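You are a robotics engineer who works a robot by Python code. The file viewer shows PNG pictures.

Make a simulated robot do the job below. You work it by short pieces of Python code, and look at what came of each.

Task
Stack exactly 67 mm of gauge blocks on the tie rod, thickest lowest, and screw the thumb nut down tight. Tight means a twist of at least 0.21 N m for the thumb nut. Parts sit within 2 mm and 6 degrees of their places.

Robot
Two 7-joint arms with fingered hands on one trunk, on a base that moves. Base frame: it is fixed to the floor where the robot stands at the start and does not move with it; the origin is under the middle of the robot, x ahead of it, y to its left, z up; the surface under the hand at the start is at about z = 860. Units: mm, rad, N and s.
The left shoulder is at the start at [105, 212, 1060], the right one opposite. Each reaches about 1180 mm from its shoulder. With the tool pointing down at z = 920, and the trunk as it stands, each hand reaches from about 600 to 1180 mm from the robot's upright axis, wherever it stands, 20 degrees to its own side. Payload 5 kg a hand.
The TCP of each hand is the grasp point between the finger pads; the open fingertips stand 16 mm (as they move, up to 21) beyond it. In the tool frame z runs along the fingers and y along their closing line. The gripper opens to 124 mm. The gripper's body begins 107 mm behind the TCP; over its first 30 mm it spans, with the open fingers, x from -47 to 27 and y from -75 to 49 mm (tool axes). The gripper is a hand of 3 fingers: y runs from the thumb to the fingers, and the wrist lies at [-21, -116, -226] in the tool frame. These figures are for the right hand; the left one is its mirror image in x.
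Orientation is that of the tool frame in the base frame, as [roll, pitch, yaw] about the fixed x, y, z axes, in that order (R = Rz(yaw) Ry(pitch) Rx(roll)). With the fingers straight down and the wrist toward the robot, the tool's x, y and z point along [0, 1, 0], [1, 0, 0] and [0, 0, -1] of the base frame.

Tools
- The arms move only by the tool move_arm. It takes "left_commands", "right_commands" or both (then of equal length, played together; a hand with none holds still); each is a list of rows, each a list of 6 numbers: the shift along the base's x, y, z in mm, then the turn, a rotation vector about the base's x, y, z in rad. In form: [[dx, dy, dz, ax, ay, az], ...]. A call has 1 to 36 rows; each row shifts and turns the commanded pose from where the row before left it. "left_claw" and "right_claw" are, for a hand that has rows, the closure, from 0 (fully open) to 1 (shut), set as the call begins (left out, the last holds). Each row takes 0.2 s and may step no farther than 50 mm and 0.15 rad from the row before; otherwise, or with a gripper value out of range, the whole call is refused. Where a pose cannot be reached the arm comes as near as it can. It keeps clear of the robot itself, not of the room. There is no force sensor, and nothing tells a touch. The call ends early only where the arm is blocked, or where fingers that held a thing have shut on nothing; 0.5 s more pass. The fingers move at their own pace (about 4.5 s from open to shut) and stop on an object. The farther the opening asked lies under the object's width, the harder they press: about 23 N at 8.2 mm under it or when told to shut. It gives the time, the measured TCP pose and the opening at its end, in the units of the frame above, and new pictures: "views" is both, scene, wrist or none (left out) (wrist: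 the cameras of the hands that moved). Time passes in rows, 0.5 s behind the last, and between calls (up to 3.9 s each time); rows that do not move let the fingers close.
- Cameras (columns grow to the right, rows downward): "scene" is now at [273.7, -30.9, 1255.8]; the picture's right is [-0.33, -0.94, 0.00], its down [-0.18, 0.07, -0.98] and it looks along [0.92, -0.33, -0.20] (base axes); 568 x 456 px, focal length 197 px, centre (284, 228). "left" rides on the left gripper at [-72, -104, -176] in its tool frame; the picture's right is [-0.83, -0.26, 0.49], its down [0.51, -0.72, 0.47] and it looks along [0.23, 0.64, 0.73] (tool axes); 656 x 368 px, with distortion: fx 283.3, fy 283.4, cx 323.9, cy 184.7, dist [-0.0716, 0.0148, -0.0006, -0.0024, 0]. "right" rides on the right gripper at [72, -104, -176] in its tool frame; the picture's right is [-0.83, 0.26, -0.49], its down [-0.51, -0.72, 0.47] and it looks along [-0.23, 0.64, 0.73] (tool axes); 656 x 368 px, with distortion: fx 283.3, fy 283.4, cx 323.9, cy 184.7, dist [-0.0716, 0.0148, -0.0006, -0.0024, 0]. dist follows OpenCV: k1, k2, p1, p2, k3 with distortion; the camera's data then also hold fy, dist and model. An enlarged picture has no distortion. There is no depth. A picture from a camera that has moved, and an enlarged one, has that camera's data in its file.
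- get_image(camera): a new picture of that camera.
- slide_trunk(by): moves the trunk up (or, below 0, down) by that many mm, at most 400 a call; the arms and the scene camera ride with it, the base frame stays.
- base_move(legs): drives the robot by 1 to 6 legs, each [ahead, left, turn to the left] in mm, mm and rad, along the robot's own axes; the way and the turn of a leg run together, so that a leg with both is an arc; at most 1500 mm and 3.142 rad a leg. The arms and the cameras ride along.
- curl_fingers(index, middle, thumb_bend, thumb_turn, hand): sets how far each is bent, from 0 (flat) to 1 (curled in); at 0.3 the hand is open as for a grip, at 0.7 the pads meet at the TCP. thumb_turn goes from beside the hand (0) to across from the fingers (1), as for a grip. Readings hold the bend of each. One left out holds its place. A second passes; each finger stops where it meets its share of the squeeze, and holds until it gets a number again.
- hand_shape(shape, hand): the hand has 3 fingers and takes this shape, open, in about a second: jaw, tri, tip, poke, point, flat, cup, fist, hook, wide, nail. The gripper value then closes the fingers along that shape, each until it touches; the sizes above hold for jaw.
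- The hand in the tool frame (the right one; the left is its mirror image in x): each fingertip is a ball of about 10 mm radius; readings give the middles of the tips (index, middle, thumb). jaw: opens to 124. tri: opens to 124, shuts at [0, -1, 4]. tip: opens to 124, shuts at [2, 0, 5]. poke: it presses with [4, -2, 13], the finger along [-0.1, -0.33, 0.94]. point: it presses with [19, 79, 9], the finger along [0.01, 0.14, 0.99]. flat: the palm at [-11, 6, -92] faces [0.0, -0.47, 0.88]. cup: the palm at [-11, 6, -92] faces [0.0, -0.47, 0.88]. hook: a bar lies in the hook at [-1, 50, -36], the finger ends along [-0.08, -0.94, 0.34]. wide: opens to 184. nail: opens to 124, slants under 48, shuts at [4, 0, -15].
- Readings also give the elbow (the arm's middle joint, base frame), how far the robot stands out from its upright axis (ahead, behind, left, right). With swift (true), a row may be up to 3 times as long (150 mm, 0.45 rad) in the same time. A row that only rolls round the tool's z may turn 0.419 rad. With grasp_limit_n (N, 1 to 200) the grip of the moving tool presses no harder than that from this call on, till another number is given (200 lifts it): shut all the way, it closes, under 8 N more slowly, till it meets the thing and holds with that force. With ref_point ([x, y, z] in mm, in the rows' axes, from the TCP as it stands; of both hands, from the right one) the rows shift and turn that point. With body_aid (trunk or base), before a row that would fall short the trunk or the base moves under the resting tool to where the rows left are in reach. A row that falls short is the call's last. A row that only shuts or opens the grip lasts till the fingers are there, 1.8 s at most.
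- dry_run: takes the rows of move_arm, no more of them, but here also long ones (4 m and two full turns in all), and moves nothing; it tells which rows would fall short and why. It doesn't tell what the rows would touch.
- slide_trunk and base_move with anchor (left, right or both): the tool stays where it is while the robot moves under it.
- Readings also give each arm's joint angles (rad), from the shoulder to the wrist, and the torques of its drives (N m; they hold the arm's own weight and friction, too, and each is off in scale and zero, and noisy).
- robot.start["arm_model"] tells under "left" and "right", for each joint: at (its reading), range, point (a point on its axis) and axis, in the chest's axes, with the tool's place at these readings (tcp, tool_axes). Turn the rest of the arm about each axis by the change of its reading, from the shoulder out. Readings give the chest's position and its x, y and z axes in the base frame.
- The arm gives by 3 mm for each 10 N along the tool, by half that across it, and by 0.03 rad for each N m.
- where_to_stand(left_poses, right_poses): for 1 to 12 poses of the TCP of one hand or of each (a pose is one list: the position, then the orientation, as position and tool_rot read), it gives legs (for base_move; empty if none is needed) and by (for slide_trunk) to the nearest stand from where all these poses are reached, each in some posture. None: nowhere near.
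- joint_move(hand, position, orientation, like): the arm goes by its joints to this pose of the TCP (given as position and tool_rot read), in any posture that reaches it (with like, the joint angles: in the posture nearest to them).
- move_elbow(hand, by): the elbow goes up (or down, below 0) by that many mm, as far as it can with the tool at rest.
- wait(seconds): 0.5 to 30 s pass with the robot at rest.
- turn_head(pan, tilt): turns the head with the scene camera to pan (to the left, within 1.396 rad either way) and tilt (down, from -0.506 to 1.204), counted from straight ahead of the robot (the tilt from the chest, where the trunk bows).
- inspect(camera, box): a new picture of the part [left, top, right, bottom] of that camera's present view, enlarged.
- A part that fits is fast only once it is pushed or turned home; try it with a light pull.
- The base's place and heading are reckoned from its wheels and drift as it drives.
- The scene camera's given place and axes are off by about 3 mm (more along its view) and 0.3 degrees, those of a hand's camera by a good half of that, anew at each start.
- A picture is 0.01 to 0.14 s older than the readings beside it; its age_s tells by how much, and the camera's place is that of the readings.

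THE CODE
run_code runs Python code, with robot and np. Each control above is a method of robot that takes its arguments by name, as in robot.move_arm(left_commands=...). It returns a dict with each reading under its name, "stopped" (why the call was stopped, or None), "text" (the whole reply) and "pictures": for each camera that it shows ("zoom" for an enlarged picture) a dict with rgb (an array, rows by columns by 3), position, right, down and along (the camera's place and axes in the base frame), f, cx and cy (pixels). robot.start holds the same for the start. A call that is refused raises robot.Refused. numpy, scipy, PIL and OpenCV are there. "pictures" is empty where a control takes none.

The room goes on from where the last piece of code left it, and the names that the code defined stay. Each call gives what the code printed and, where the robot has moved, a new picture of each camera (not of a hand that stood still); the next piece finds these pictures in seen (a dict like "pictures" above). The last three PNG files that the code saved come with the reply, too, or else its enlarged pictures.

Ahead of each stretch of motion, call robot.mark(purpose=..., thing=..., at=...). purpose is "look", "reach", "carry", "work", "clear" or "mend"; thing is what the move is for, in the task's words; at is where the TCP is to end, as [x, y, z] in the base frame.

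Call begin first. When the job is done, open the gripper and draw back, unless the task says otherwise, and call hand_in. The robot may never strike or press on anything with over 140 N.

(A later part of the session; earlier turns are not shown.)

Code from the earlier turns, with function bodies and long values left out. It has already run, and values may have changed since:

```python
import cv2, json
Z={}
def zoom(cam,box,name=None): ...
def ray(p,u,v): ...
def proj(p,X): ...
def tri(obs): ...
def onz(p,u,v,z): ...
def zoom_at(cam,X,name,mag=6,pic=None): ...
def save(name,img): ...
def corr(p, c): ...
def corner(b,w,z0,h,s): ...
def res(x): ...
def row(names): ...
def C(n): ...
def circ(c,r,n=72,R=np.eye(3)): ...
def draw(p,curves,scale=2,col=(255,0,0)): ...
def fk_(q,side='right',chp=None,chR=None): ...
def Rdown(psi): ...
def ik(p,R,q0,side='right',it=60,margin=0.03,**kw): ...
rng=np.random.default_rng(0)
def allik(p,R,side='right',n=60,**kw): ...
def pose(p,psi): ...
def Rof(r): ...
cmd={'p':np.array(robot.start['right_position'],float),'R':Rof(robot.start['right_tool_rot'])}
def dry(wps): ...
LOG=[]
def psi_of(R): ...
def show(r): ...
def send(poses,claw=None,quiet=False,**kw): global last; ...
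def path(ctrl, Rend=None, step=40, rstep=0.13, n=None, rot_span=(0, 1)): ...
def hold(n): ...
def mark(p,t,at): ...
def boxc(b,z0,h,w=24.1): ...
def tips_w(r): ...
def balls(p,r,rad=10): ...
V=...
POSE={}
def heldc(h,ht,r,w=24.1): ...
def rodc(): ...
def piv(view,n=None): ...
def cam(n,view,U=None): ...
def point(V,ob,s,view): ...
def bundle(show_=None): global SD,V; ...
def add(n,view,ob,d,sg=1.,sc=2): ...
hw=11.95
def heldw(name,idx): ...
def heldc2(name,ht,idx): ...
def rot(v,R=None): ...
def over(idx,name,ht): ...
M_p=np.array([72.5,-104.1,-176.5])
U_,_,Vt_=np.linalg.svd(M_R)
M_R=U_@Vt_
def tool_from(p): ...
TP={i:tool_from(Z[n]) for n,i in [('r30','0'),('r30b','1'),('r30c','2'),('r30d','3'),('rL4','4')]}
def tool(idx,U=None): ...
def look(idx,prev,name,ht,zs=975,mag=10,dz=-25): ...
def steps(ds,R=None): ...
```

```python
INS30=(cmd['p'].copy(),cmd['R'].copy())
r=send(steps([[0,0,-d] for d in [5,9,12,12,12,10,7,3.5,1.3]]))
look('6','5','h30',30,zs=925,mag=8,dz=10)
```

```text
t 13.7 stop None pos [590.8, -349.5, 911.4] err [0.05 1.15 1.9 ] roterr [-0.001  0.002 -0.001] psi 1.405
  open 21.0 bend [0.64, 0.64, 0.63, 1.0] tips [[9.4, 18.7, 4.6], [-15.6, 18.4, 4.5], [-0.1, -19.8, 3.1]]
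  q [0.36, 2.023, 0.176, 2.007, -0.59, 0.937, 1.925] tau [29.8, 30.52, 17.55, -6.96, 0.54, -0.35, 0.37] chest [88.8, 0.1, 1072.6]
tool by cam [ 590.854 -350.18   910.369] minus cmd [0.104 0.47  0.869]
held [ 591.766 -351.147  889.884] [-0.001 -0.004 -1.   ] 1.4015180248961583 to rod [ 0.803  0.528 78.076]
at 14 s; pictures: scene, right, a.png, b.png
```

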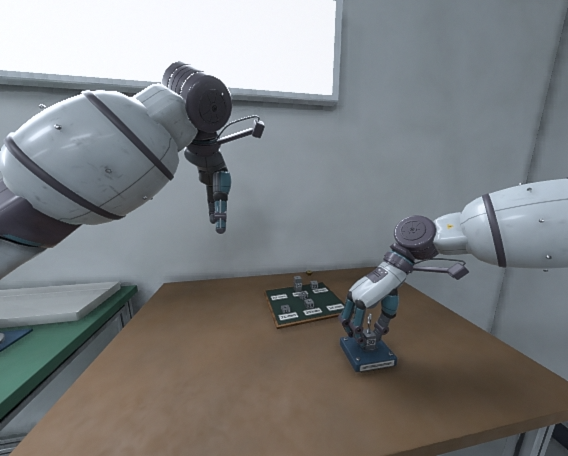

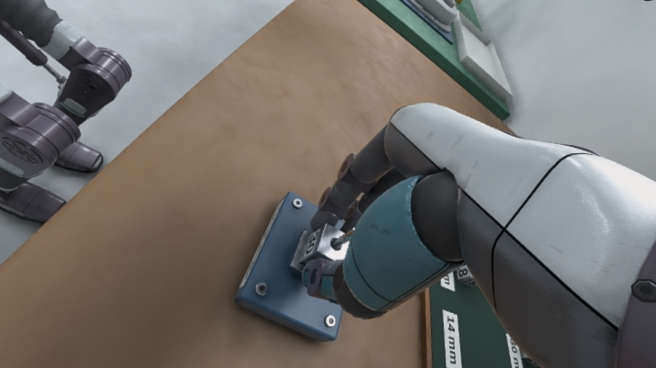

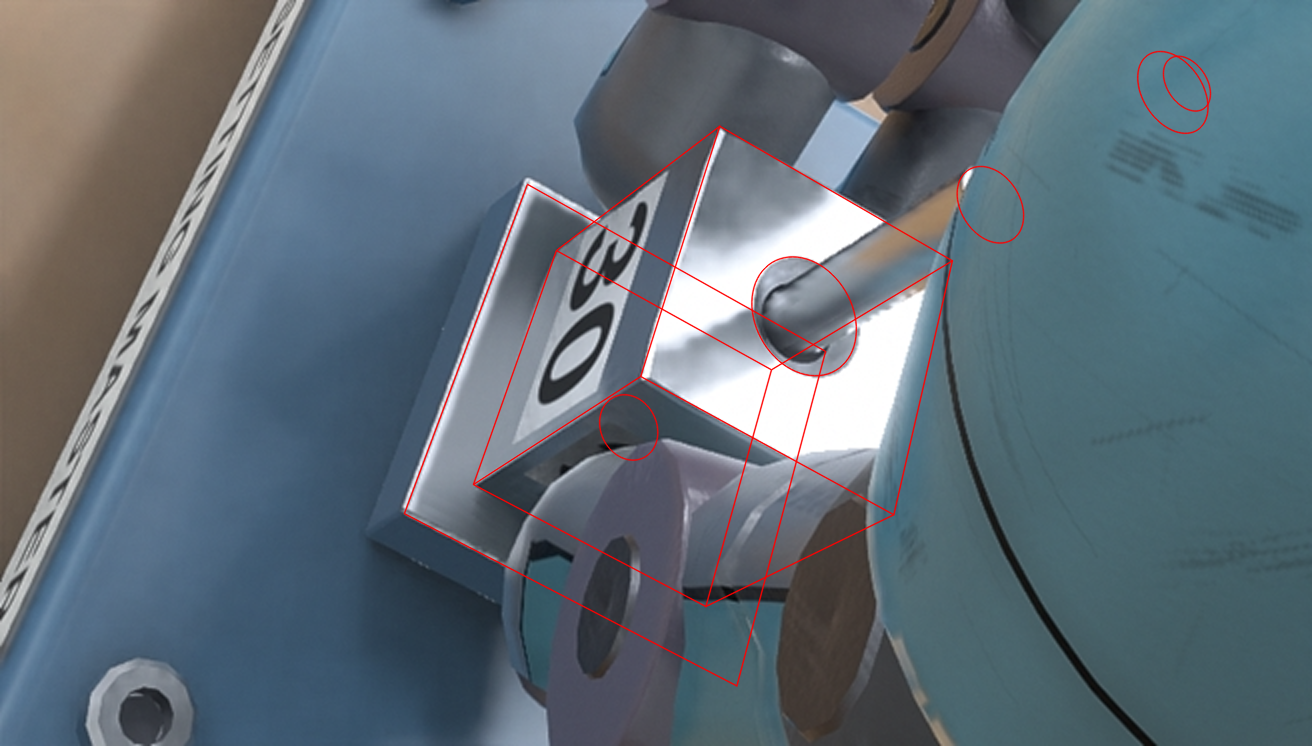

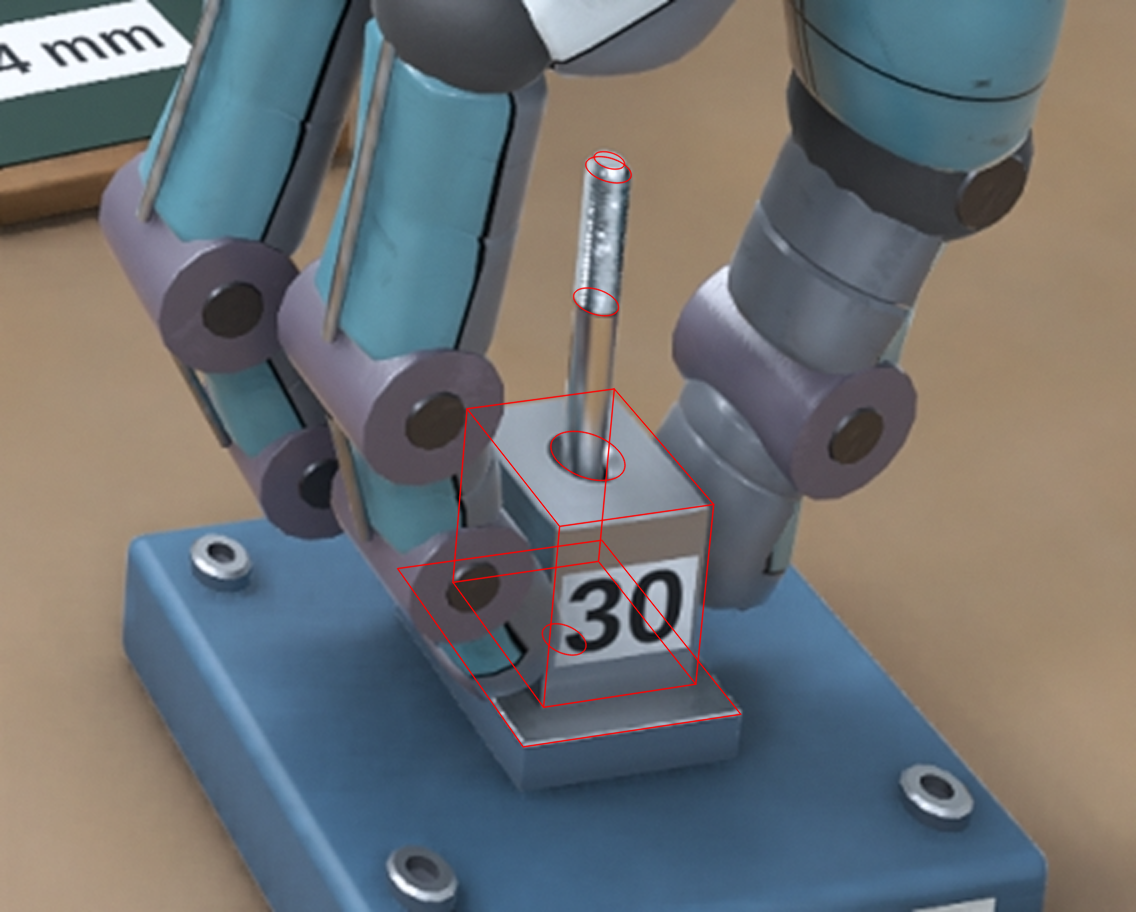

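```python
def onx(n,view,idx,u,v,xt):
    o,d=ray(cam(n,view),u/2,v/2);p,R=tool(idx);o=R.T@(o-p);d=R.T@d
    return o+d*(xt-o[0])/d[0]
for nm,uv,xt in [('PIP',(435,421),23),('DIP',(472,588),21),('thIP',(857,432),13),('midPIP',(233,310),-4)]: print(nm,onx('sL6','s6','6',*uv,xt))
for nm,uv,xt in [('PIP',(413,121),23),('DIP',(461,360),21),('thIP',(962,193),13)]: print(nm,onx('s30d','s3','3',*uv,xt))
for nm,uv,xt in [('PIP',(503,374),23),('DIP',(507,465),21),('thIP',(730,370),13),('MCP',(533,184),14)]: print('open51',nm,onx('s30b','s1','1',*uv,xt))
X,e=tri([(cam('s30d','s3'),962/2,193/2),(cam('r30d','r3'),567/2,622/2)]);p,R=tool('3');print(R.T@(X-p),e)
for uv in [(200,112),(232,109),(241,124),(208,128)]: print(onz(cam('s_tray','s0'),*uv,918.2))
```

```text
PIP [ 23.     41.945 -41.683]
DIP [ 21.     32.688 -12.663]
thIP [ 13.    -30.885 -22.126]
midPIP [ -4.     57.073 -40.06 ]
PIP [ 23.     41.207 -41.939]
DIP [ 21.     31.983 -12.492]
thIP [ 13.    -31.675 -21.353]
open51 PIP [ 23.     51.042 -45.567]
open51 DIP [ 21.     46.391 -14.542]
open51 thIP [ 13.    -46.787 -22.957]
open51 MCP [ 14.     36.119 -99.114]
[  9.743 -34.402 -19.213] [0.01, 0.01]
[ 929.983 -298.797  918.2  ]
[ 926.611 -323.315  918.2  ]
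[ 901.636 -319.391  918.2  ]
[ 903.837 -294.39   918.2  ]
at 14 s; pictures: none, as the robot has not moved
```

```python
def branch(p,psi,n=40):
    out=[]
    for _ in range(n):
        q0=np.array([rng.uniform(-1.1,.7),rng.uniform(1.6,2.5),rng.uniform(-.2,2.1),1.5,rng.uniform(.5,2.5),-1,rng.uniform(-1.5,2.5)])
        q,ok=ik(np.array(p,float),Rdown(psi),q0)
        if ok and q[5]<0 and q[1]>1.57 and all(np.abs(q-o).max()>.35 for o in out):out.append(q)
    return sorted(out,key=lambda q:q[2])
for nm,p,ps in [('23',[908,-377,885],-15),('23up',[800,-377,1020],-15),('14',[859,-307,882],-84),('14',[859,-307,882],96),('nut',[1035,-419,875],-80),('nut',[1035,-419,875],-90)]+[('rod',[591,-350,980],a) for a in(-150,-130,-100,-50,-10,30,80,110,130,150)]:
    print(nm,ps)
    for q in branch(p,np.radians(ps),25):print('   ',q,fk_(q)[2][3])
print(dry([([591,-350,1010],1.4),([640,-350,1030],2.9),([700,-360,1020],4.4),([908,-377,940],6.02),([908,-377,885],6.02),([591,-350,1000],6.11),([591,-350,935],6.11),([591,-350,1000],6.11),([859,-307,940],4.81),([859,-307,882],4.81),([591,-350,1000],4.54),([1030,-419,920],4.89),([1035,-419,875],4.89),([591,-350,1000],6.6)]))
```

```text
23 -15
    [-0.139  2.536  0.365  1.559  1.646 -0.579  1.091] [ 413.588 -473.587 1317.801]
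    [-0.415  2.264  0.927  1.559  1.33  -0.942  1.048] [ 402.189 -561.433 1199.461]
    [-0.725  2.182  1.399  1.559  1.162 -1.151  0.967] [ 403.534 -583.278 1112.506]
23up -15
    [ 0.252  2.493  0.245  1.807  1.783 -0.692  1.005] [ 287.989 -493.564 1402.845]
    [-0.01   2.165  0.767  1.807  1.472 -1.093  1.034] [ 302.725 -594.211 1271.748]
    [-0.538  2.034  1.482  1.807  1.265 -1.401  0.967] [ 334.152 -623.61  1148.641]
14 -84
    [-0.491  2.536  1.003  1.5    1.443 -1.703  2.244] [ 486.485 -459.251 1212.513]
    [-0.733  2.459  1.389  1.5    1.204 -1.92   2.188] [ 492.735 -485.932 1126.282]
14 96
    [-0.542  2.418  0.947  1.128  2.647 -1.312 -1.555] [ 463.859 -506.55  1179.63 ]
    [-0.744  2.352  1.356  1.128  2.356 -1.416 -1.413] [ 462.388 -526.555 1115.409]
    [-0.931  2.347  1.71   1.128  2.134 -1.527 -1.324] [ 465.265 -528.015 1060.531]
nut -80
nut -90
rod -150
    [-0.069  2.301  0.767  1.892  2.207 -1.952 -2.885] [ 347.602 -551.351 1296.74 ]
rod -130
    [ 0.17   2.536  0.426  1.983  2.174 -1.694  2.961] [ 320.652 -471.921 1400.931]
rod -100
    [ 0.269  2.536  0.392  2.137  1.924 -1.55   2.597] [ 285.913 -472.848 1419.969]
    [-0.031  2.226  0.845  2.137  1.75  -1.94   2.704] [ 321.03  -574.627 1287.767]
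rod -50
    [ 0.523  2.536  0.157  2.341  1.571 -1.05   1.963] [ 191.594 -479.488 1449.102]
    [ 0.257  2.087  0.615  2.341  1.408 -1.564  1.92 ] [ 230.024 -617.459 1283.684]
    [-0.038  1.96   0.975  2.341  1.34  -1.753  1.882] [ 253.385 -643.041 1208.663]
    [-0.356  1.909  1.337  2.341  1.288 -1.88   1.848] [ 271.458 -651.256 1155.728]
rod -10
    [ 0.685  2.452 -0.061  2.356  1.521 -0.601  1.247] [ 129.095 -517.703 1429.316]
    [ 0.582  1.939  0.298  2.356  1.392 -1.151  1.166] [ 152.009 -654.201 1239.631]
    [ 0.083  1.741  0.901  2.356  1.328 -1.395  1.112] [ 182.01  -678.367 1140.018]
    [-0.434  1.707  1.456  2.356  1.301 -1.482  1.089] [ 195.397 -680.706 1103.696]
rod 30
    [ 0.731  2.236 -0.105  2.222  2.177 -0.539 -0.083] [ 117.833 -590.366 1354.857]
    [ 0.611  1.743  0.304  2.222  1.746 -1.034  0.2  ] [ 142.815 -681.035 1151.927]
    [ 0.213  1.655  0.758  2.222  1.694 -1.14   0.218] [ 155.915 -686.197 1108.377]
    [-0.285  1.633  1.28   2.222  1.673 -1.185  0.223] [ 162.165 -686.962 1090.117]
    [-0.723  1.631  1.733  2.222  1.66  -1.213  0.226] [ 166.286 -687.012 1078.752]
rod 80
    [ 0.366  1.945  0.368  1.97   2.474 -1.11  -1.044] [ 189.851 -652.13  1230.495]
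    [ 0.054  1.802  0.794  1.97   2.31  -1.234 -0.9  ] [ 201.405 -671.391 1157.552]
    [-0.272  1.757  1.172  1.97   2.241 -1.3   -0.841] [ 209.638 -675.629 1122.356]
    [-0.668  1.744  1.615  1.97   2.185 -1.361 -0.794] [ 218.315 -676.667 1091.32 ]
    [-1.028  1.761  2.019  1.97   2.136 -1.421 -0.754] [ 227.52  -675.327 1062.707]
rod 110
    [ 0.013  1.972  0.73   1.844  2.531 -1.434 -1.455] [ 251.039 -642.664 1212.064]
    [-0.441  1.874  1.31   1.844  2.385 -1.558 -1.303] [ 265.328 -657.79  1133.143]
    [-0.931  1.88   1.901  1.844  2.282 -1.672 -1.194] [ 282.413 -657.093 1069.895]
rod 130
    [ 0.066  2.141  0.569  1.79   2.642 -1.542 -1.844] [ 282.008 -603.874 1272.433]
    [-0.517  1.953  1.378  1.79   2.407 -1.743 -1.563] [ 301.903 -642.282 1136.582]
    [-1.122  2.002  2.149  1.79   2.266 -1.93  -1.377] [ 330.858 -633.799 1033.723]
rod 150
    [ 0.116  2.341  0.4    1.767  2.705 -1.615 -2.254] [ 309.019 -545.281 1338.305]
    [-0.266  2.075  1.027  1.767  2.468 -1.813 -1.934] [ 321.089 -615.748 1202.049]
    [-0.671  2.021  1.561  1.767  2.362 -1.951 -1.772] [ 337.995 -626.715 1118.874]
right hand would fall short: row 12, 13 (row 12: joint 2 at its end (1 is at the shoulder); short by 58.0 mm and 0.052 rad; another posture of the arm reaches the last pose; with body_aid the robot looks for a place from which the rows are in reach)
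right fingertips at the last pose, as now bent (base frame): [[607.0, -335.0, 994.0], [615.0, -359.0, 995.0], [573.0, -356.0, 996.0]]
at 14 s; pictures: scene
```

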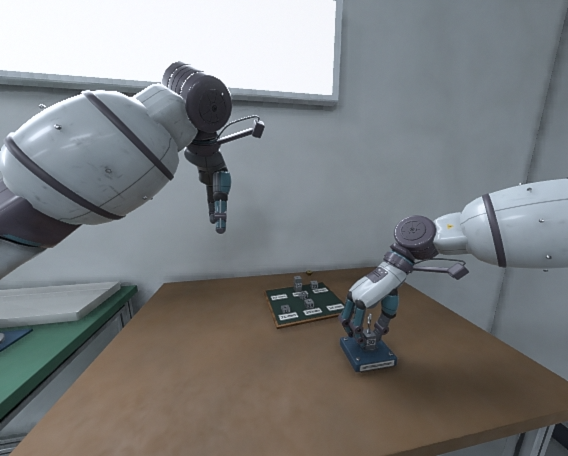

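```python
def branch2(p,psi,n=25):
    out=[]
    for _ in range(n):
        q0=np.array([rng.uniform(1.5,2.9),rng.uniform(0,1.5),rng.uniform(-2.5,-.3),1.5,rng.uniform(.5,2.5),-1,rng.uniform(-1.5,2.5)])
        q,ok=ik(np.array(p,float),Rdown(psi),q0)
        if ok and q[5]<0 and q[1]<1.57 and q[4]>0 and all(np.abs(q-o).max()>.35 for o in out):out.append(q)
    return sorted(out,key=lambda q:q[2])
for nm,p,ps in [('23',[908,-377,885],-15),('23up',[860,-377,1040],-15),('14',[859,-307,882],-84),('14',[859,-307,882],96),('nut',[1035,-419,875],-80),('nut',[1035,-419,875],-90)]+[('rod',[591,-350,980],a) for a in(-100,-70,-10,30,80,130,150,170)]:
    print(nm,ps)
    for q in branch2(p,np.radians(ps)):print('   ',q,fk_(q)[2][3])
qa,_=ik(np.array([591,-350,1040.]),Rdown(1.4),POSE['3']['right_joint angles'])
qb,_=ik(np.array([890,-377,1030.]),Rdown(-.263),[2.2,1,-1.3,1.6,1.2,-1.3,.9])
print(qa,qb)
for t in np.linspace(0,1,11):
    p,R,pp,_=fk_(qa+(qb-qa)*t);print(p,R[:,2],pp[3])
```

```text
23 -15
    [ 2.88   0.776 -2.487  1.559  1.454 -0.788  1.085] [ 405.065 -530.844 1255.663]
    [ 2.652  0.91  -2.095  1.559  1.283 -1.001  1.029] [ 401.931 -569.984 1176.266]
    [ 2.19   0.962 -1.416  1.559  1.054 -1.276  0.9  ] [ 407.588 -583.579 1055.831]
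    [ 1.673  0.732 -0.568  1.559  0.668 -1.612  0.613] [ 434.607 -516.832  893.013]
23up -15
    [ 2.932  0.932 -2.141  1.617  1.464 -1.162  0.935] [ 352.79  -577.471 1247.078]
    [ 2.461  0.996 -1.466  1.617  1.219 -1.45   0.865] [ 385.681 -593.799 1132.197]
    [ 2.185  0.947 -1.069  1.617  1.066 -1.609  0.793] [ 409.986 -581.611 1065.79 ]
    [ 1.903  0.779 -0.595  1.617  0.805 -1.825  0.633] [ 450.427 -533.361  976.612]
14 -84
    [ 2.72   0.564 -2.26   1.5    1.521 -1.626  2.251] [ 484.342 -443.848 1239.804]
    [ 2.345  0.689 -1.655  1.5    1.142 -1.969  2.165] [ 494.192 -488.166 1104.781]
14 96
    [ 2.459  0.778 -1.903  1.128  2.435 -1.383 -1.449] [ 462.245 -522.953 1133.904]
    [ 2.172  0.79  -1.358  1.128  2.088 -1.552 -1.309] [ 466.328 -526.596 1049.06 ]
    [ 1.93   0.701 -0.86   1.128  1.771 -1.753 -1.233] [ 478.136 -499.3    971.806]
nut -80
    [ 2.46   0.358 -2.237  0.646  1.521 -1.447  1.655] [ 555.255 -352.497 1146.06 ]
    [ 2.345  0.41  -1.817  0.646  1.15  -1.573  1.625] [ 555.07  -370.469 1106.129]
    [ 2.151  0.397 -1.173  0.646  0.578 -1.721  1.499] [ 558.507 -365.869 1040.891]
    [ 2.024  0.306 -0.658  0.646  0.082 -1.773  1.343] [ 563.924 -334.513  996.395]
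nut -90
    [ 2.435  0.223 -2.514  0.427  1.829 -1.487  1.679] [ 571.554 -296.956 1130.684]
    [ 2.363  0.283 -2.051  0.427  1.386 -1.586  1.682] [ 570.736 -314.641 1108.965]
    [ 2.24   0.304 -1.43   0.427  0.798 -1.702  1.623] [ 571.72  -320.593 1072.842]
rod -100
rod -70
    [ 2.936  1.109 -2.012  2.277  1.434 -1.962  2.222] [ 298.235 -625.361 1207.299]
rod -10
    [ 2.775  1.433 -1.757  2.356  1.304 -1.472  1.092] [ 193.867 -680.624 1107.69 ]
    [ 2.43   1.434 -1.392  2.356  1.289 -1.521  1.078] [ 201.781 -680.637 1087.539]
    [ 1.927  1.395 -0.85   2.356  1.26  -1.609  1.051] [ 217.183 -677.852 1051.019]
    [ 1.618  1.309 -0.493  2.356  1.219 -1.718  1.013] [ 237.748 -669.349 1006.868]
rod 30
    [ 2.62   1.512 -1.617  2.222  1.666 -1.2    0.225] [ 164.412 -687.036 1083.873]
    [ 2.016  1.501 -0.991  2.222  1.647 -1.243  0.229] [ 170.814 -686.713 1066.815]
    [ 1.339  1.357 -0.221  2.222  1.572 -1.42   0.236] [ 200.945 -677.384  998.125]
    [ 1.273  0.931  0.093  2.222  1.377 -1.875  0.192] [ 297.897 -597.434  851.104]
rod 80
    [ 2.936  1.379 -2.045  1.97   2.252 -1.288 -0.851] [ 208.119 -675.146 1128.32 ]
    [ 2.405  1.397 -1.45   1.97   2.176 -1.372 -0.786] [ 219.887 -676.597 1086.186]
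    [ 1.93   1.359 -0.91   1.97   2.105 -1.46  -0.729] [ 234.029 -673.279 1044.475]
    [ 1.58   1.244 -0.463  1.97   2.009 -1.599 -0.656] [ 259.006 -659.455  984.89 ]
rod 130
    [ 2.834  1.161 -2.032  1.79   2.464 -1.683 -1.633] [ 294.377 -637.54  1173.573]
    [ 2.419  1.193 -1.506  1.79   2.359 -1.799 -1.502] [ 309.909 -643.104 1103.501]
    [ 1.95   1.119 -0.898  1.79   2.247 -1.96  -1.35 ] [ 336.131 -629.706 1018.759]
rod 150
    [ 2.936  1.047 -2.2    1.767  2.489 -1.789 -1.966] [ 318.682 -611.366 1217.366]
    [ 2.635  1.112 -1.793  1.767  2.399 -1.897 -1.832] [ 330.856 -625.068 1150.357]
rod 170
    [ 2.889  0.996 -2.146  1.778  2.408 -1.927 -2.221] [ 341.555 -596.534 1221.545]
[ 0.496  2.098  0.244  1.919 -0.475  1.126  1.997] [ 2.335  0.938 -1.316  1.533  1.144 -1.479  0.812]
[ 590.999 -349.999 1039.997] [ 0. -0. -1.] [ 178.032 -620.581 1300.516]
[ 649.866 -373.7   1090.701] [ 0.295  0.255 -0.921] [ 135.298 -648.783 1255.862]
[ 705.453 -425.444 1143.946] [ 0.57   0.366 -0.736] [ 111.108 -669.96  1202.178]
[ 753.129 -495.738 1179.033] [ 0.765  0.34  -0.547] [ 107.206 -683.724 1145.785]
[ 795.858 -564.532 1182.727] [ 0.866  0.239 -0.439] [ 123.278 -689.868 1093.227]
[ 838.319 -609.609 1155.482] [ 0.884  0.138 -0.447] [ 156.993 -688.363 1050.605]
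[ 880.381 -615.875 1109.811] [ 0.83   0.088 -0.55 ] [ 204.259 -679.361 1022.968]
[ 915.044 -581.353 1062.971] [ 0.707  0.093 -0.701] [ 259.654 -663.181 1013.823]
[ 932.047 -517.351 1029.394] [ 0.515  0.114 -0.85 ] [ 316.997 -640.29  1024.816]
[ 923.957 -443.01  1017.307] [ 0.268  0.095 -0.959] [ 369.963 -611.279 1055.623]
[ 890. -377. 1030.] [ 0.  0. -1.] [ 412.694 -576.837 1104.036]
at 14 s; pictures: none, as the robot has not moved
```

```python
r=send(steps([[0,0,-1.0]]))
mark('clear','30 mm gauge block',[625,-358,1040])
r=send(hold(1),claw=0.64)
p0=cmd['p'].copy()
r=send(path([p0+[0,0,90],p0+[0,0,120],[625,-358,1040]],step=30))
zoom_at('scene',[591,-351,925],'sA',mag=8)
save('a',draw(cam('sA','s4'),boxc([*V['rod'][:3]],V['rod'][4],30)))
```

```text
t 14.0 stop None pos [590.8, -349.5, 911.2] err [0.05 1.15 2.7 ] roterr [-0.001  0.002 -0.001] psi 1.405
  open 21.0 bend [0.64, 0.64, 0.63, 1.0] tips [[9.4, 18.7, 4.6], [-15.6, 18.4, 4.5], [-0.1, -19.8, 3.1]]
  q [0.36, 2.023, 0.176, 2.007, -0.59, 0.937, 1.925] tau [28.38, 29.69, 16.28, -5.63, 0.4, -0.22, 0.29] chest [88.7, 0.2, 1072.6]
t 15.5 stop None pos [590.9, -349.7, 907.3] err [ 0.15  0.95 -1.2 ] roterr [-0.001  0.004  0.001] psi 1.407
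  open 44.8 bend [0.56, 0.56, 0.56, 1.0] tips [[8.9, 32.5, 5.0], [-15.6, 32.6, 5.2], [-0.8, -33.3, 2.2]]
  q [0.356, 2.023, 0.176, 2.007, -0.592, 0.934, 1.923] tau [33.41, 30.86, 18.74, -7.83, 0.83, -0.18, 0.37] chest [88.9, 0.1, 1072.5]
t 17.3 stop None pos [626.7, -357.5, 1038.8] err [ 1.7  0.5 -1.2] roterr [-0.001  0.004  0.001] psi 1.407
  open 44.9 bend [0.56, 0.56, 0.56, 1.0] tips [[8.9, 32.5, 5.0], [-15.6, 32.6, 5.2], [-0.8, -33.3, 2.2]]
  q [0.384, 2.131, 0.311, 1.826, -0.443, 1.138, 1.941] tau [34.93, 29.4, 18.31, -9.55, 0.81, -0.25, 0.42] chest [88.8, 0.2, 1073.2]
at 17 s; pictures: scene, right, a.png
```

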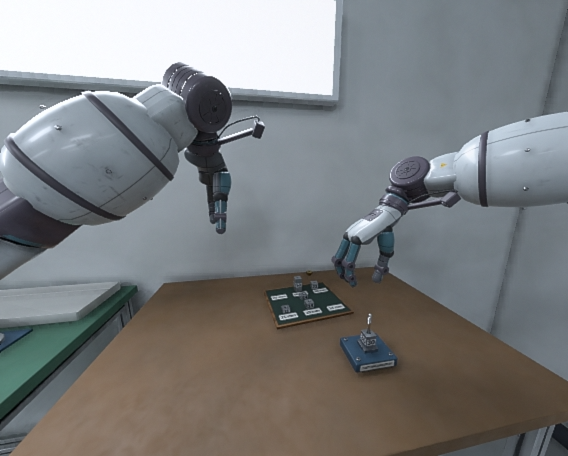

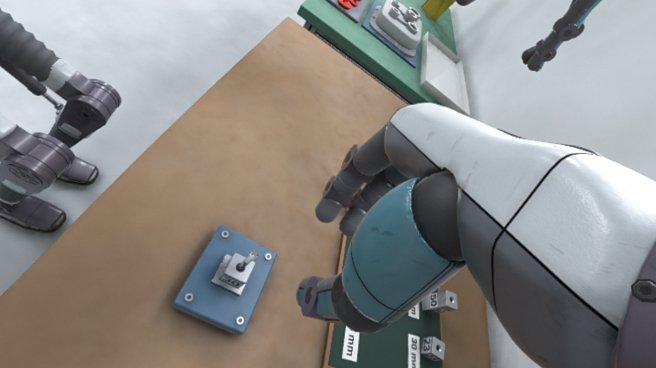

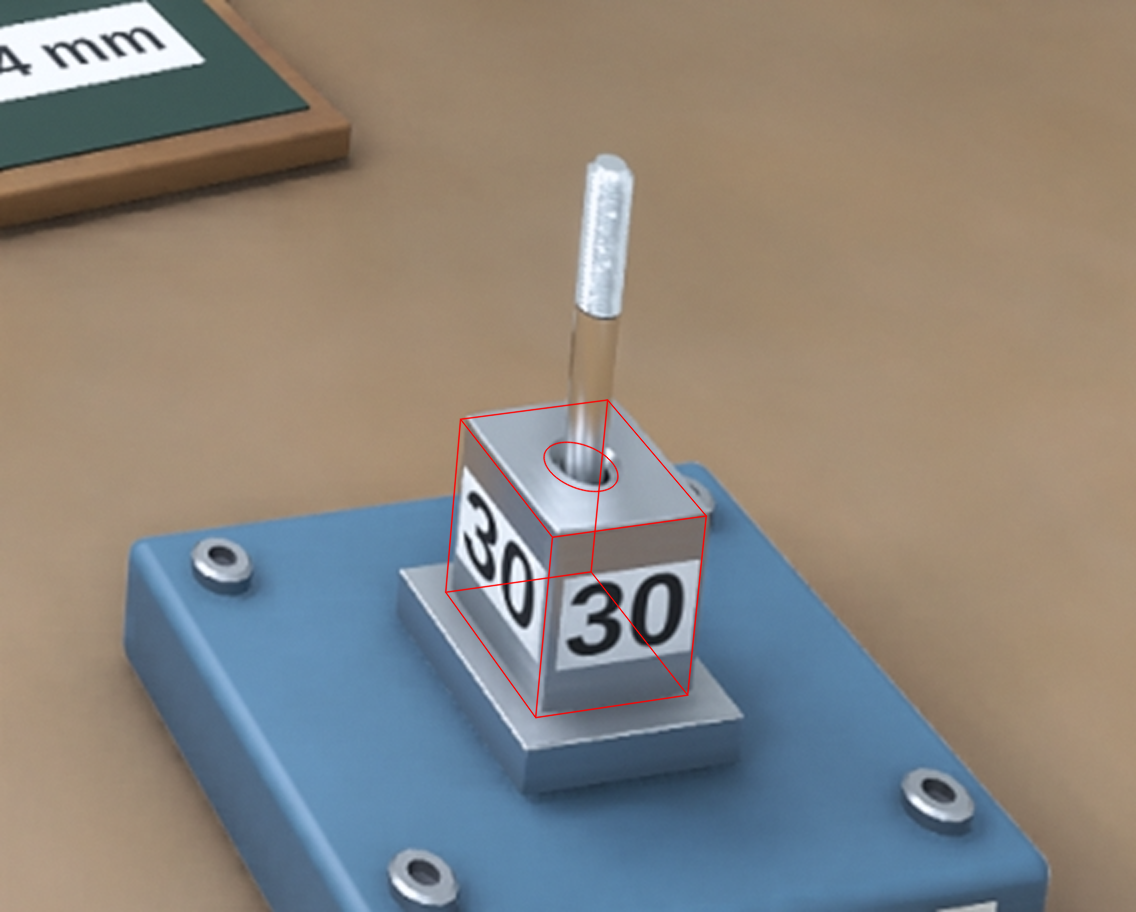

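```python
POSE['7']=LOG[-1]
zoom_at('right',[592,-351,925],'rA',mag=5);TP['7']=tool_from(Z['rA']);V['vr7']=V['vr4'].copy()
save('a',draw(cam('rA','r7'),boxc([*V['rod'][:3]],V['rod'][4],30)+rodc()))
psi=-0.263
g23=np.array([*V['23'][:2],886.])+3.3*Rdown(psi)[:,0]+1.0*Rdown(psi)[:,1]
print(g23)
mark('reach','23 mm gauge block',g23)
tp=[860.,-372.,1020.]
qb,_=ik(np.array(tp),Rdown(psi),[2.45,1,-1.55,1.6,1.2,-1.3,.9]);print(qb)
try:
    r=robot.joint_move(hand='right',position=tp,orientation=pose(tp,psi)[3:],like=[float(a) for a in qb])
    cmd['p'],cmd['R']=np.array(tp),Rdown(psi);last=r;LOG.append({k:v for k,v in r.items() if k!='pictures'});show(r)
except robot.Refused as e: print('refused',e)
```

```text
[ 910.703 -373.614  886.   ]
[ 2.492  1.003 -1.55   1.639  1.227 -1.401  0.902]
t 24.5 stop None pos [860.0, -372.6, 1020.4] err [ 0.  -0.6  0.4] roterr [-0.001 -0.003  0.003] psi -0.26
  open 45.2 bend [0.56, 0.55, 0.56, 1.0] tips [[8.9, 32.5, 5.0], [-15.6, 32.6, 5.2], [-0.8, -33.3, 2.2]]
  q [2.419, 1.002, -1.447, 1.641, 1.19, -1.438, 0.885] tau [55.83, -3.09, 21.25, -2.15, -1.42, 0.54, 0.46] chest [88.7, -0.8, 1071.7]
at 24 s; pictures: scene, right, a.png
```

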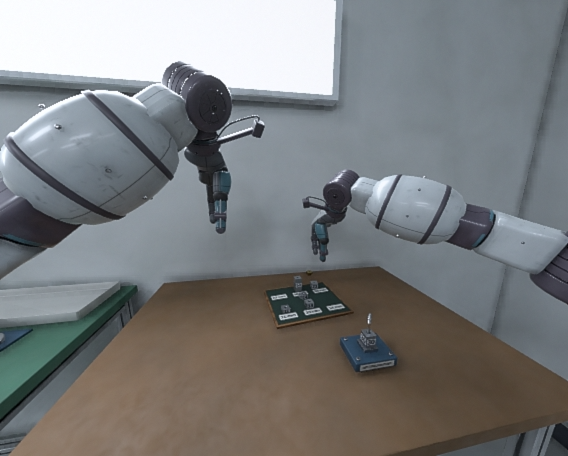

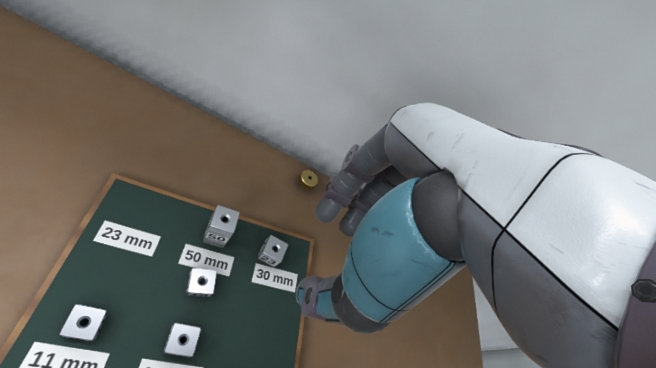

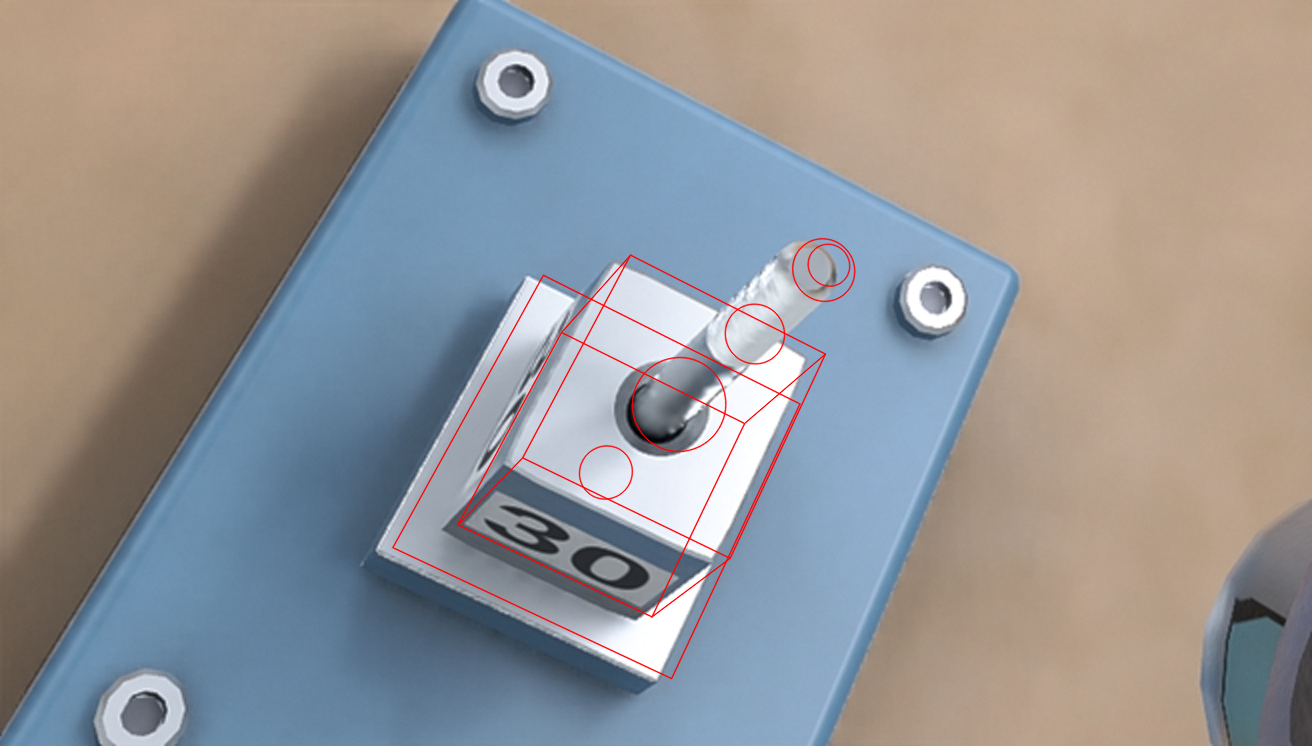

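```python
def view(idx,prev=None):
    POSE[idx]=LOG[-1];V['vr'+idx]=V['vr'+prev].copy() if prev else np.zeros(6)
    TP[idx]=tool_from(robot.get_image(camera='right')['pictures']['right']);CMD[idx]=(cmd['p'].copy(),cmd['R'].copy())
    print('tool by cam',TP[idx][0],'minus cmd',TP[idx][0]-cmd['p'])
CMD={}
view('8')
zoom_at('right',V['nut'],'rnut8',mag=8)
zoom_at('right',[*V['14'][:2],880],'r148',mag=6)
d=np.radians
seq=[([911,-374,886],d(-15)),([911,-374,950],d(-15)),([591,-350,1000],d(-10)),([591,-350,935],d(-10)),([591,-350,1000],d(-10))]
for a in (96,-84):
    b=80 if a>0 else -10
    s2=seq+[([859,-307,940],d(a)),([859,-307,884],d(a)),([859,-307,950],d(a)),([591,-350,990],d(b)),([800,-380,990],d(-30)),([1030,-419,920],d(-80)),([1035,-419,875],d(-80)),([1030,-419,920],d(-80)),([800,-380,990],d(0)),([591,-350,990],d(80))]
    print(a,dry(s2))
print(dry(s2+[([591,-350,985],d(a)) for a in range(90,200,10)]))
print(dry(s2+[([591,-350,985],d(a)) for a in range(30,-130,-10)]))
r=send(path([g23+[-5,0,90],g23+[0,0,38]],step=25))
view('9','8')
zoom_at('right',[*V['23'][:2],882],'r239',mag=5)
save('a',draw(cam('r239','r9'),boxc(V['23'],V['wz'][1],23)))
save('b',draw(cam('r148','r8'),boxc(V['14'],V['wz'][1],14)))
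def nutc(top,R=np.eye(3)):
    z=R[:,2]*np.sign(R[2,2]);return [circ(top,3.4,R=R),circ(top-z*1,14,R=R),circ(top-z*12,14,R=R),circ(top-z*18,8,R=R)]
save('c',draw(cam('rnut8','r8'),nutc(V['nut'])))
```

```text
tool by cam [ 860.258 -372.975 1020.201] minus cmd [ 0.258 -0.975  0.201]
96 every row is in reach
right fingertips at the last pose, as now bent (base frame): [[588.0, -317.0, 985.0], [612.0, -321.0, 985.0], [585.0, -382.0, 987.0]]
-84 every row is in reach
right fingertips at the last pose, as now bent (base frame): [[588.0, -317.0, 985.0], [612.0, -321.0, 985.0], [585.0, -382.0, 987.0]]
every row is in reach
right fingertips at the last pose, as now bent (base frame): [[561.0, -364.0, 980.0], [557.0, -340.0, 980.0], [623.0, -344.0, 982.0]]
right hand would fall short: row 28, 29, 30, 31 (row 28: joint 1, 6 at its end (1 is at the shoulder); short by 3.0 mm and 0.122 rad; another posture of the arm reaches the last pose; with body_aid the robot looks for a place from which the rows are in reach)
right fingertips at the last pose, as now bent (base frame): [[583.0, -382.0, 980.0], [561.0, -370.0, 980.0], [608.0, -321.0, 982.0]]
t 26.2 stop None pos [909.9, -373.2, 923.0] err [-0.803  0.414 -1.   ] roterr [-0.002 -0.002  0.005] psi -0.258
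  open 45.2 bend [0.56, 0.55, 0.56, 1.0] tips [[8.9, 32.5, 5.0], [-15.6, 32.6, 5.2], [-0.8, -33.3, 2.2]]
  q [2.306, 0.949, -1.506, 1.541, 1.119, -1.279, 0.895] tau [60.61, 0.5, 22.17, -1.24, -1.34, 0.53, 0.33] chest [89.3, -0.6, 1073.3]
tool by cam [ 910.887 -374.01   924.848] minus cmd [ 0.184 -0.396  0.848]
at 26 s; pictures: scene, right, a.png, b.png, c.png
```

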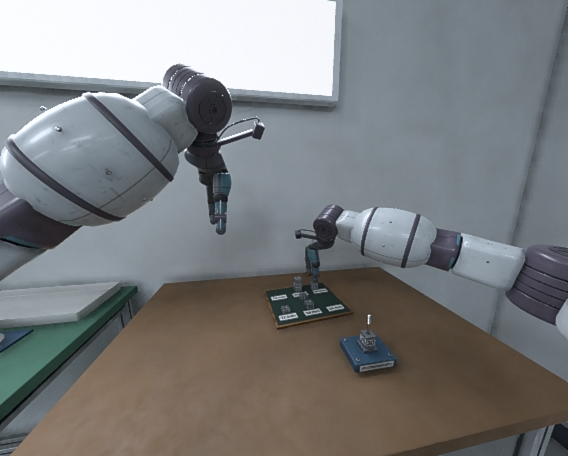

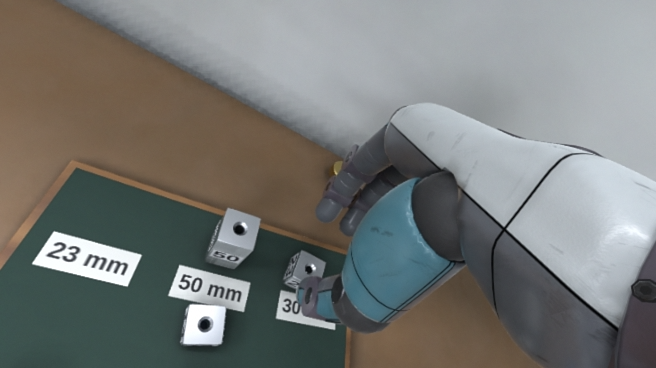

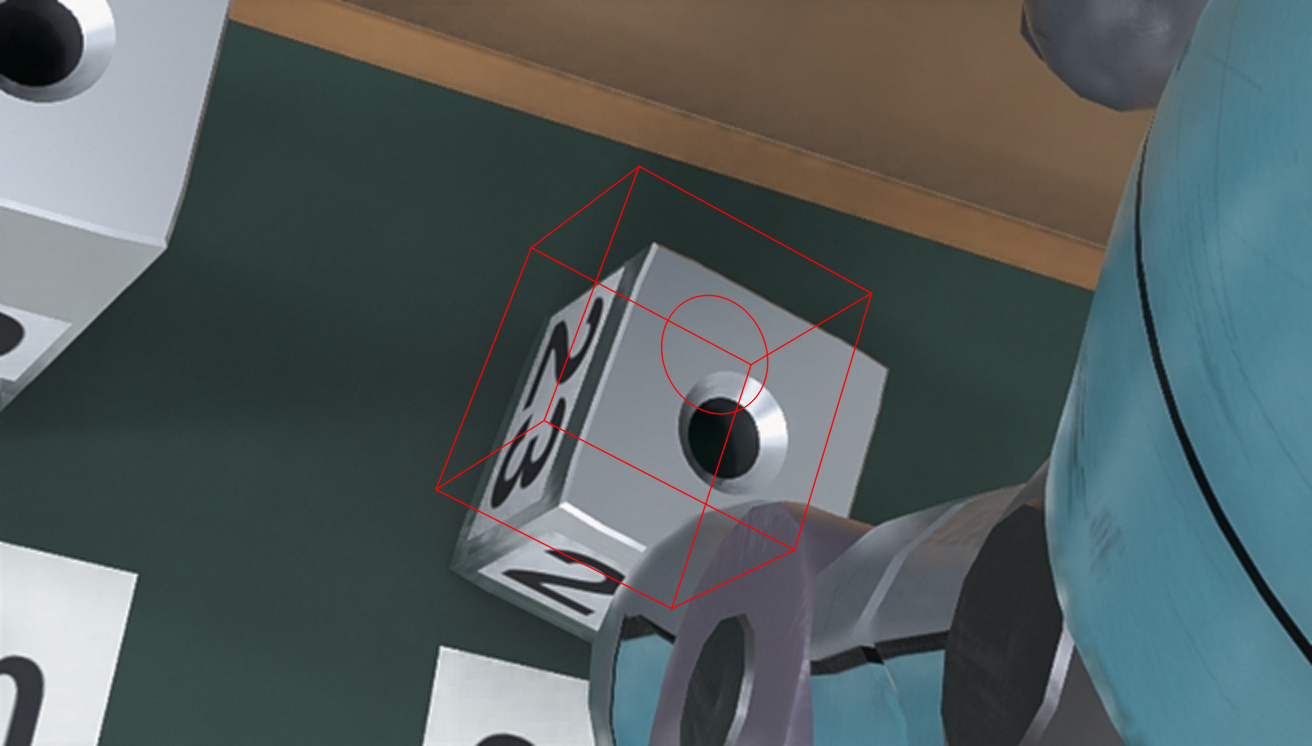

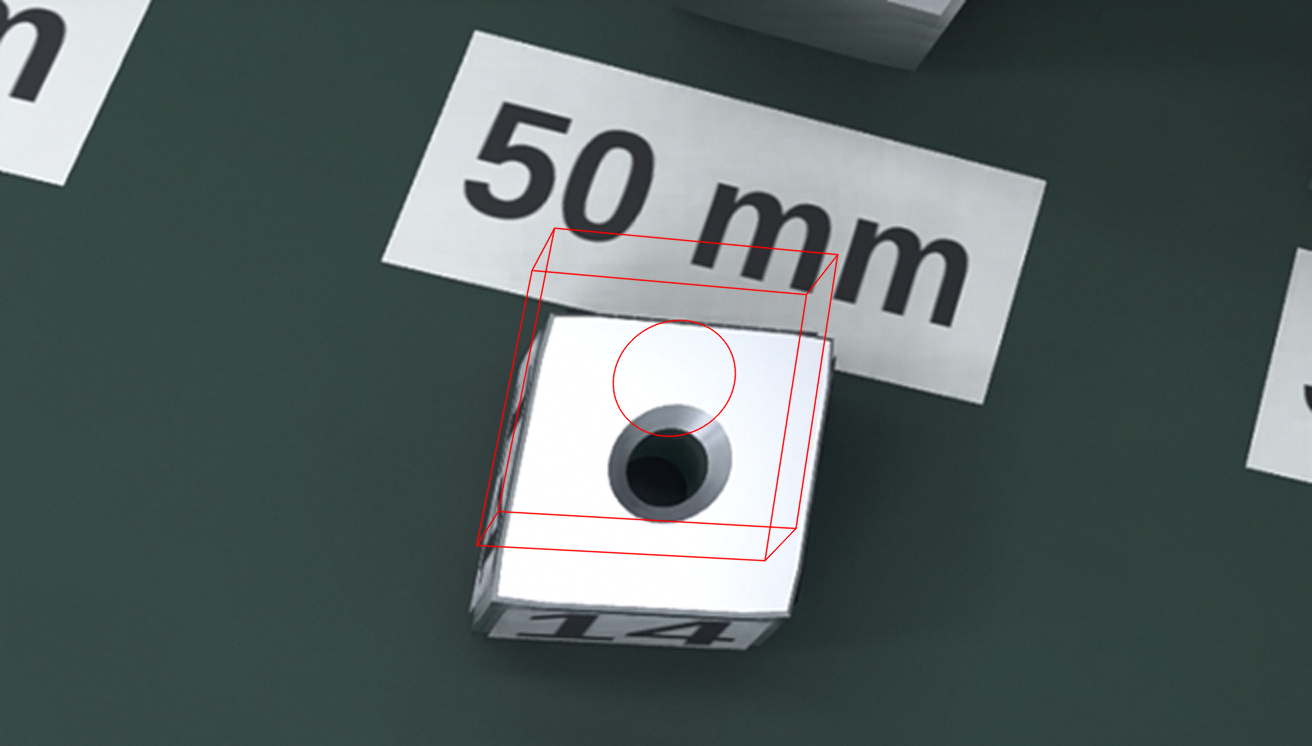

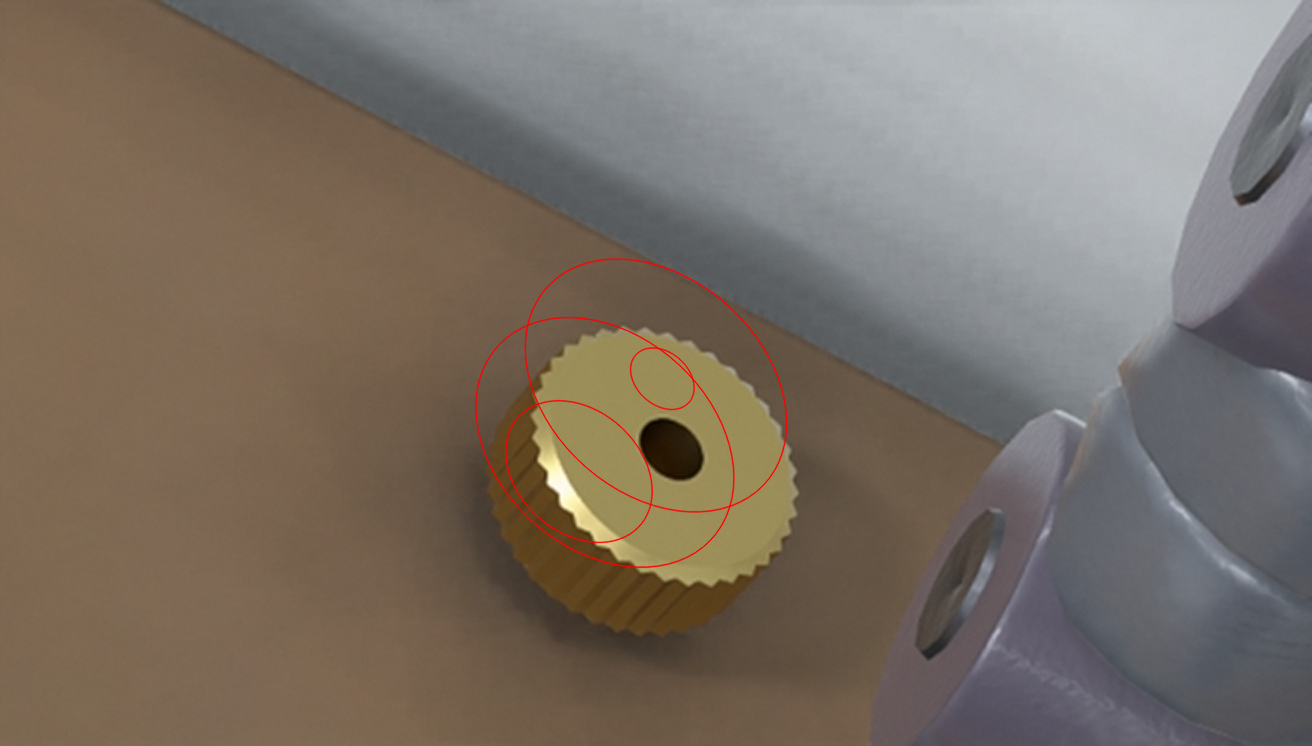

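```python
print(last['robot x, y, heading'])
zoom_at('right',[*V['14'][:2]-[7,0],880],'r149',mag=5)
zoom_at('scene',[890,-350,905],'s9',mag=7)
zoom_at('left',[890,-350,905],'l9',mag=4)
cu=boxc(V['14'],V['wz'][1],14)+boxc(V['23'],V['wz'][1],23)+[circ(V['50'],5),circ(V['18'],5)]
save('a',draw(cam('r149','r9'),cu))
save('b',draw(cam('s9','s9'),cu+balls(C('s9'),last)))
save('c',draw(cam('l9','l0'),cu+balls(C('l9'),last)))
```

```text
[0.7, 4.7, -0.001]
at 26 s; pictures: a.png, b.png, c.png
```

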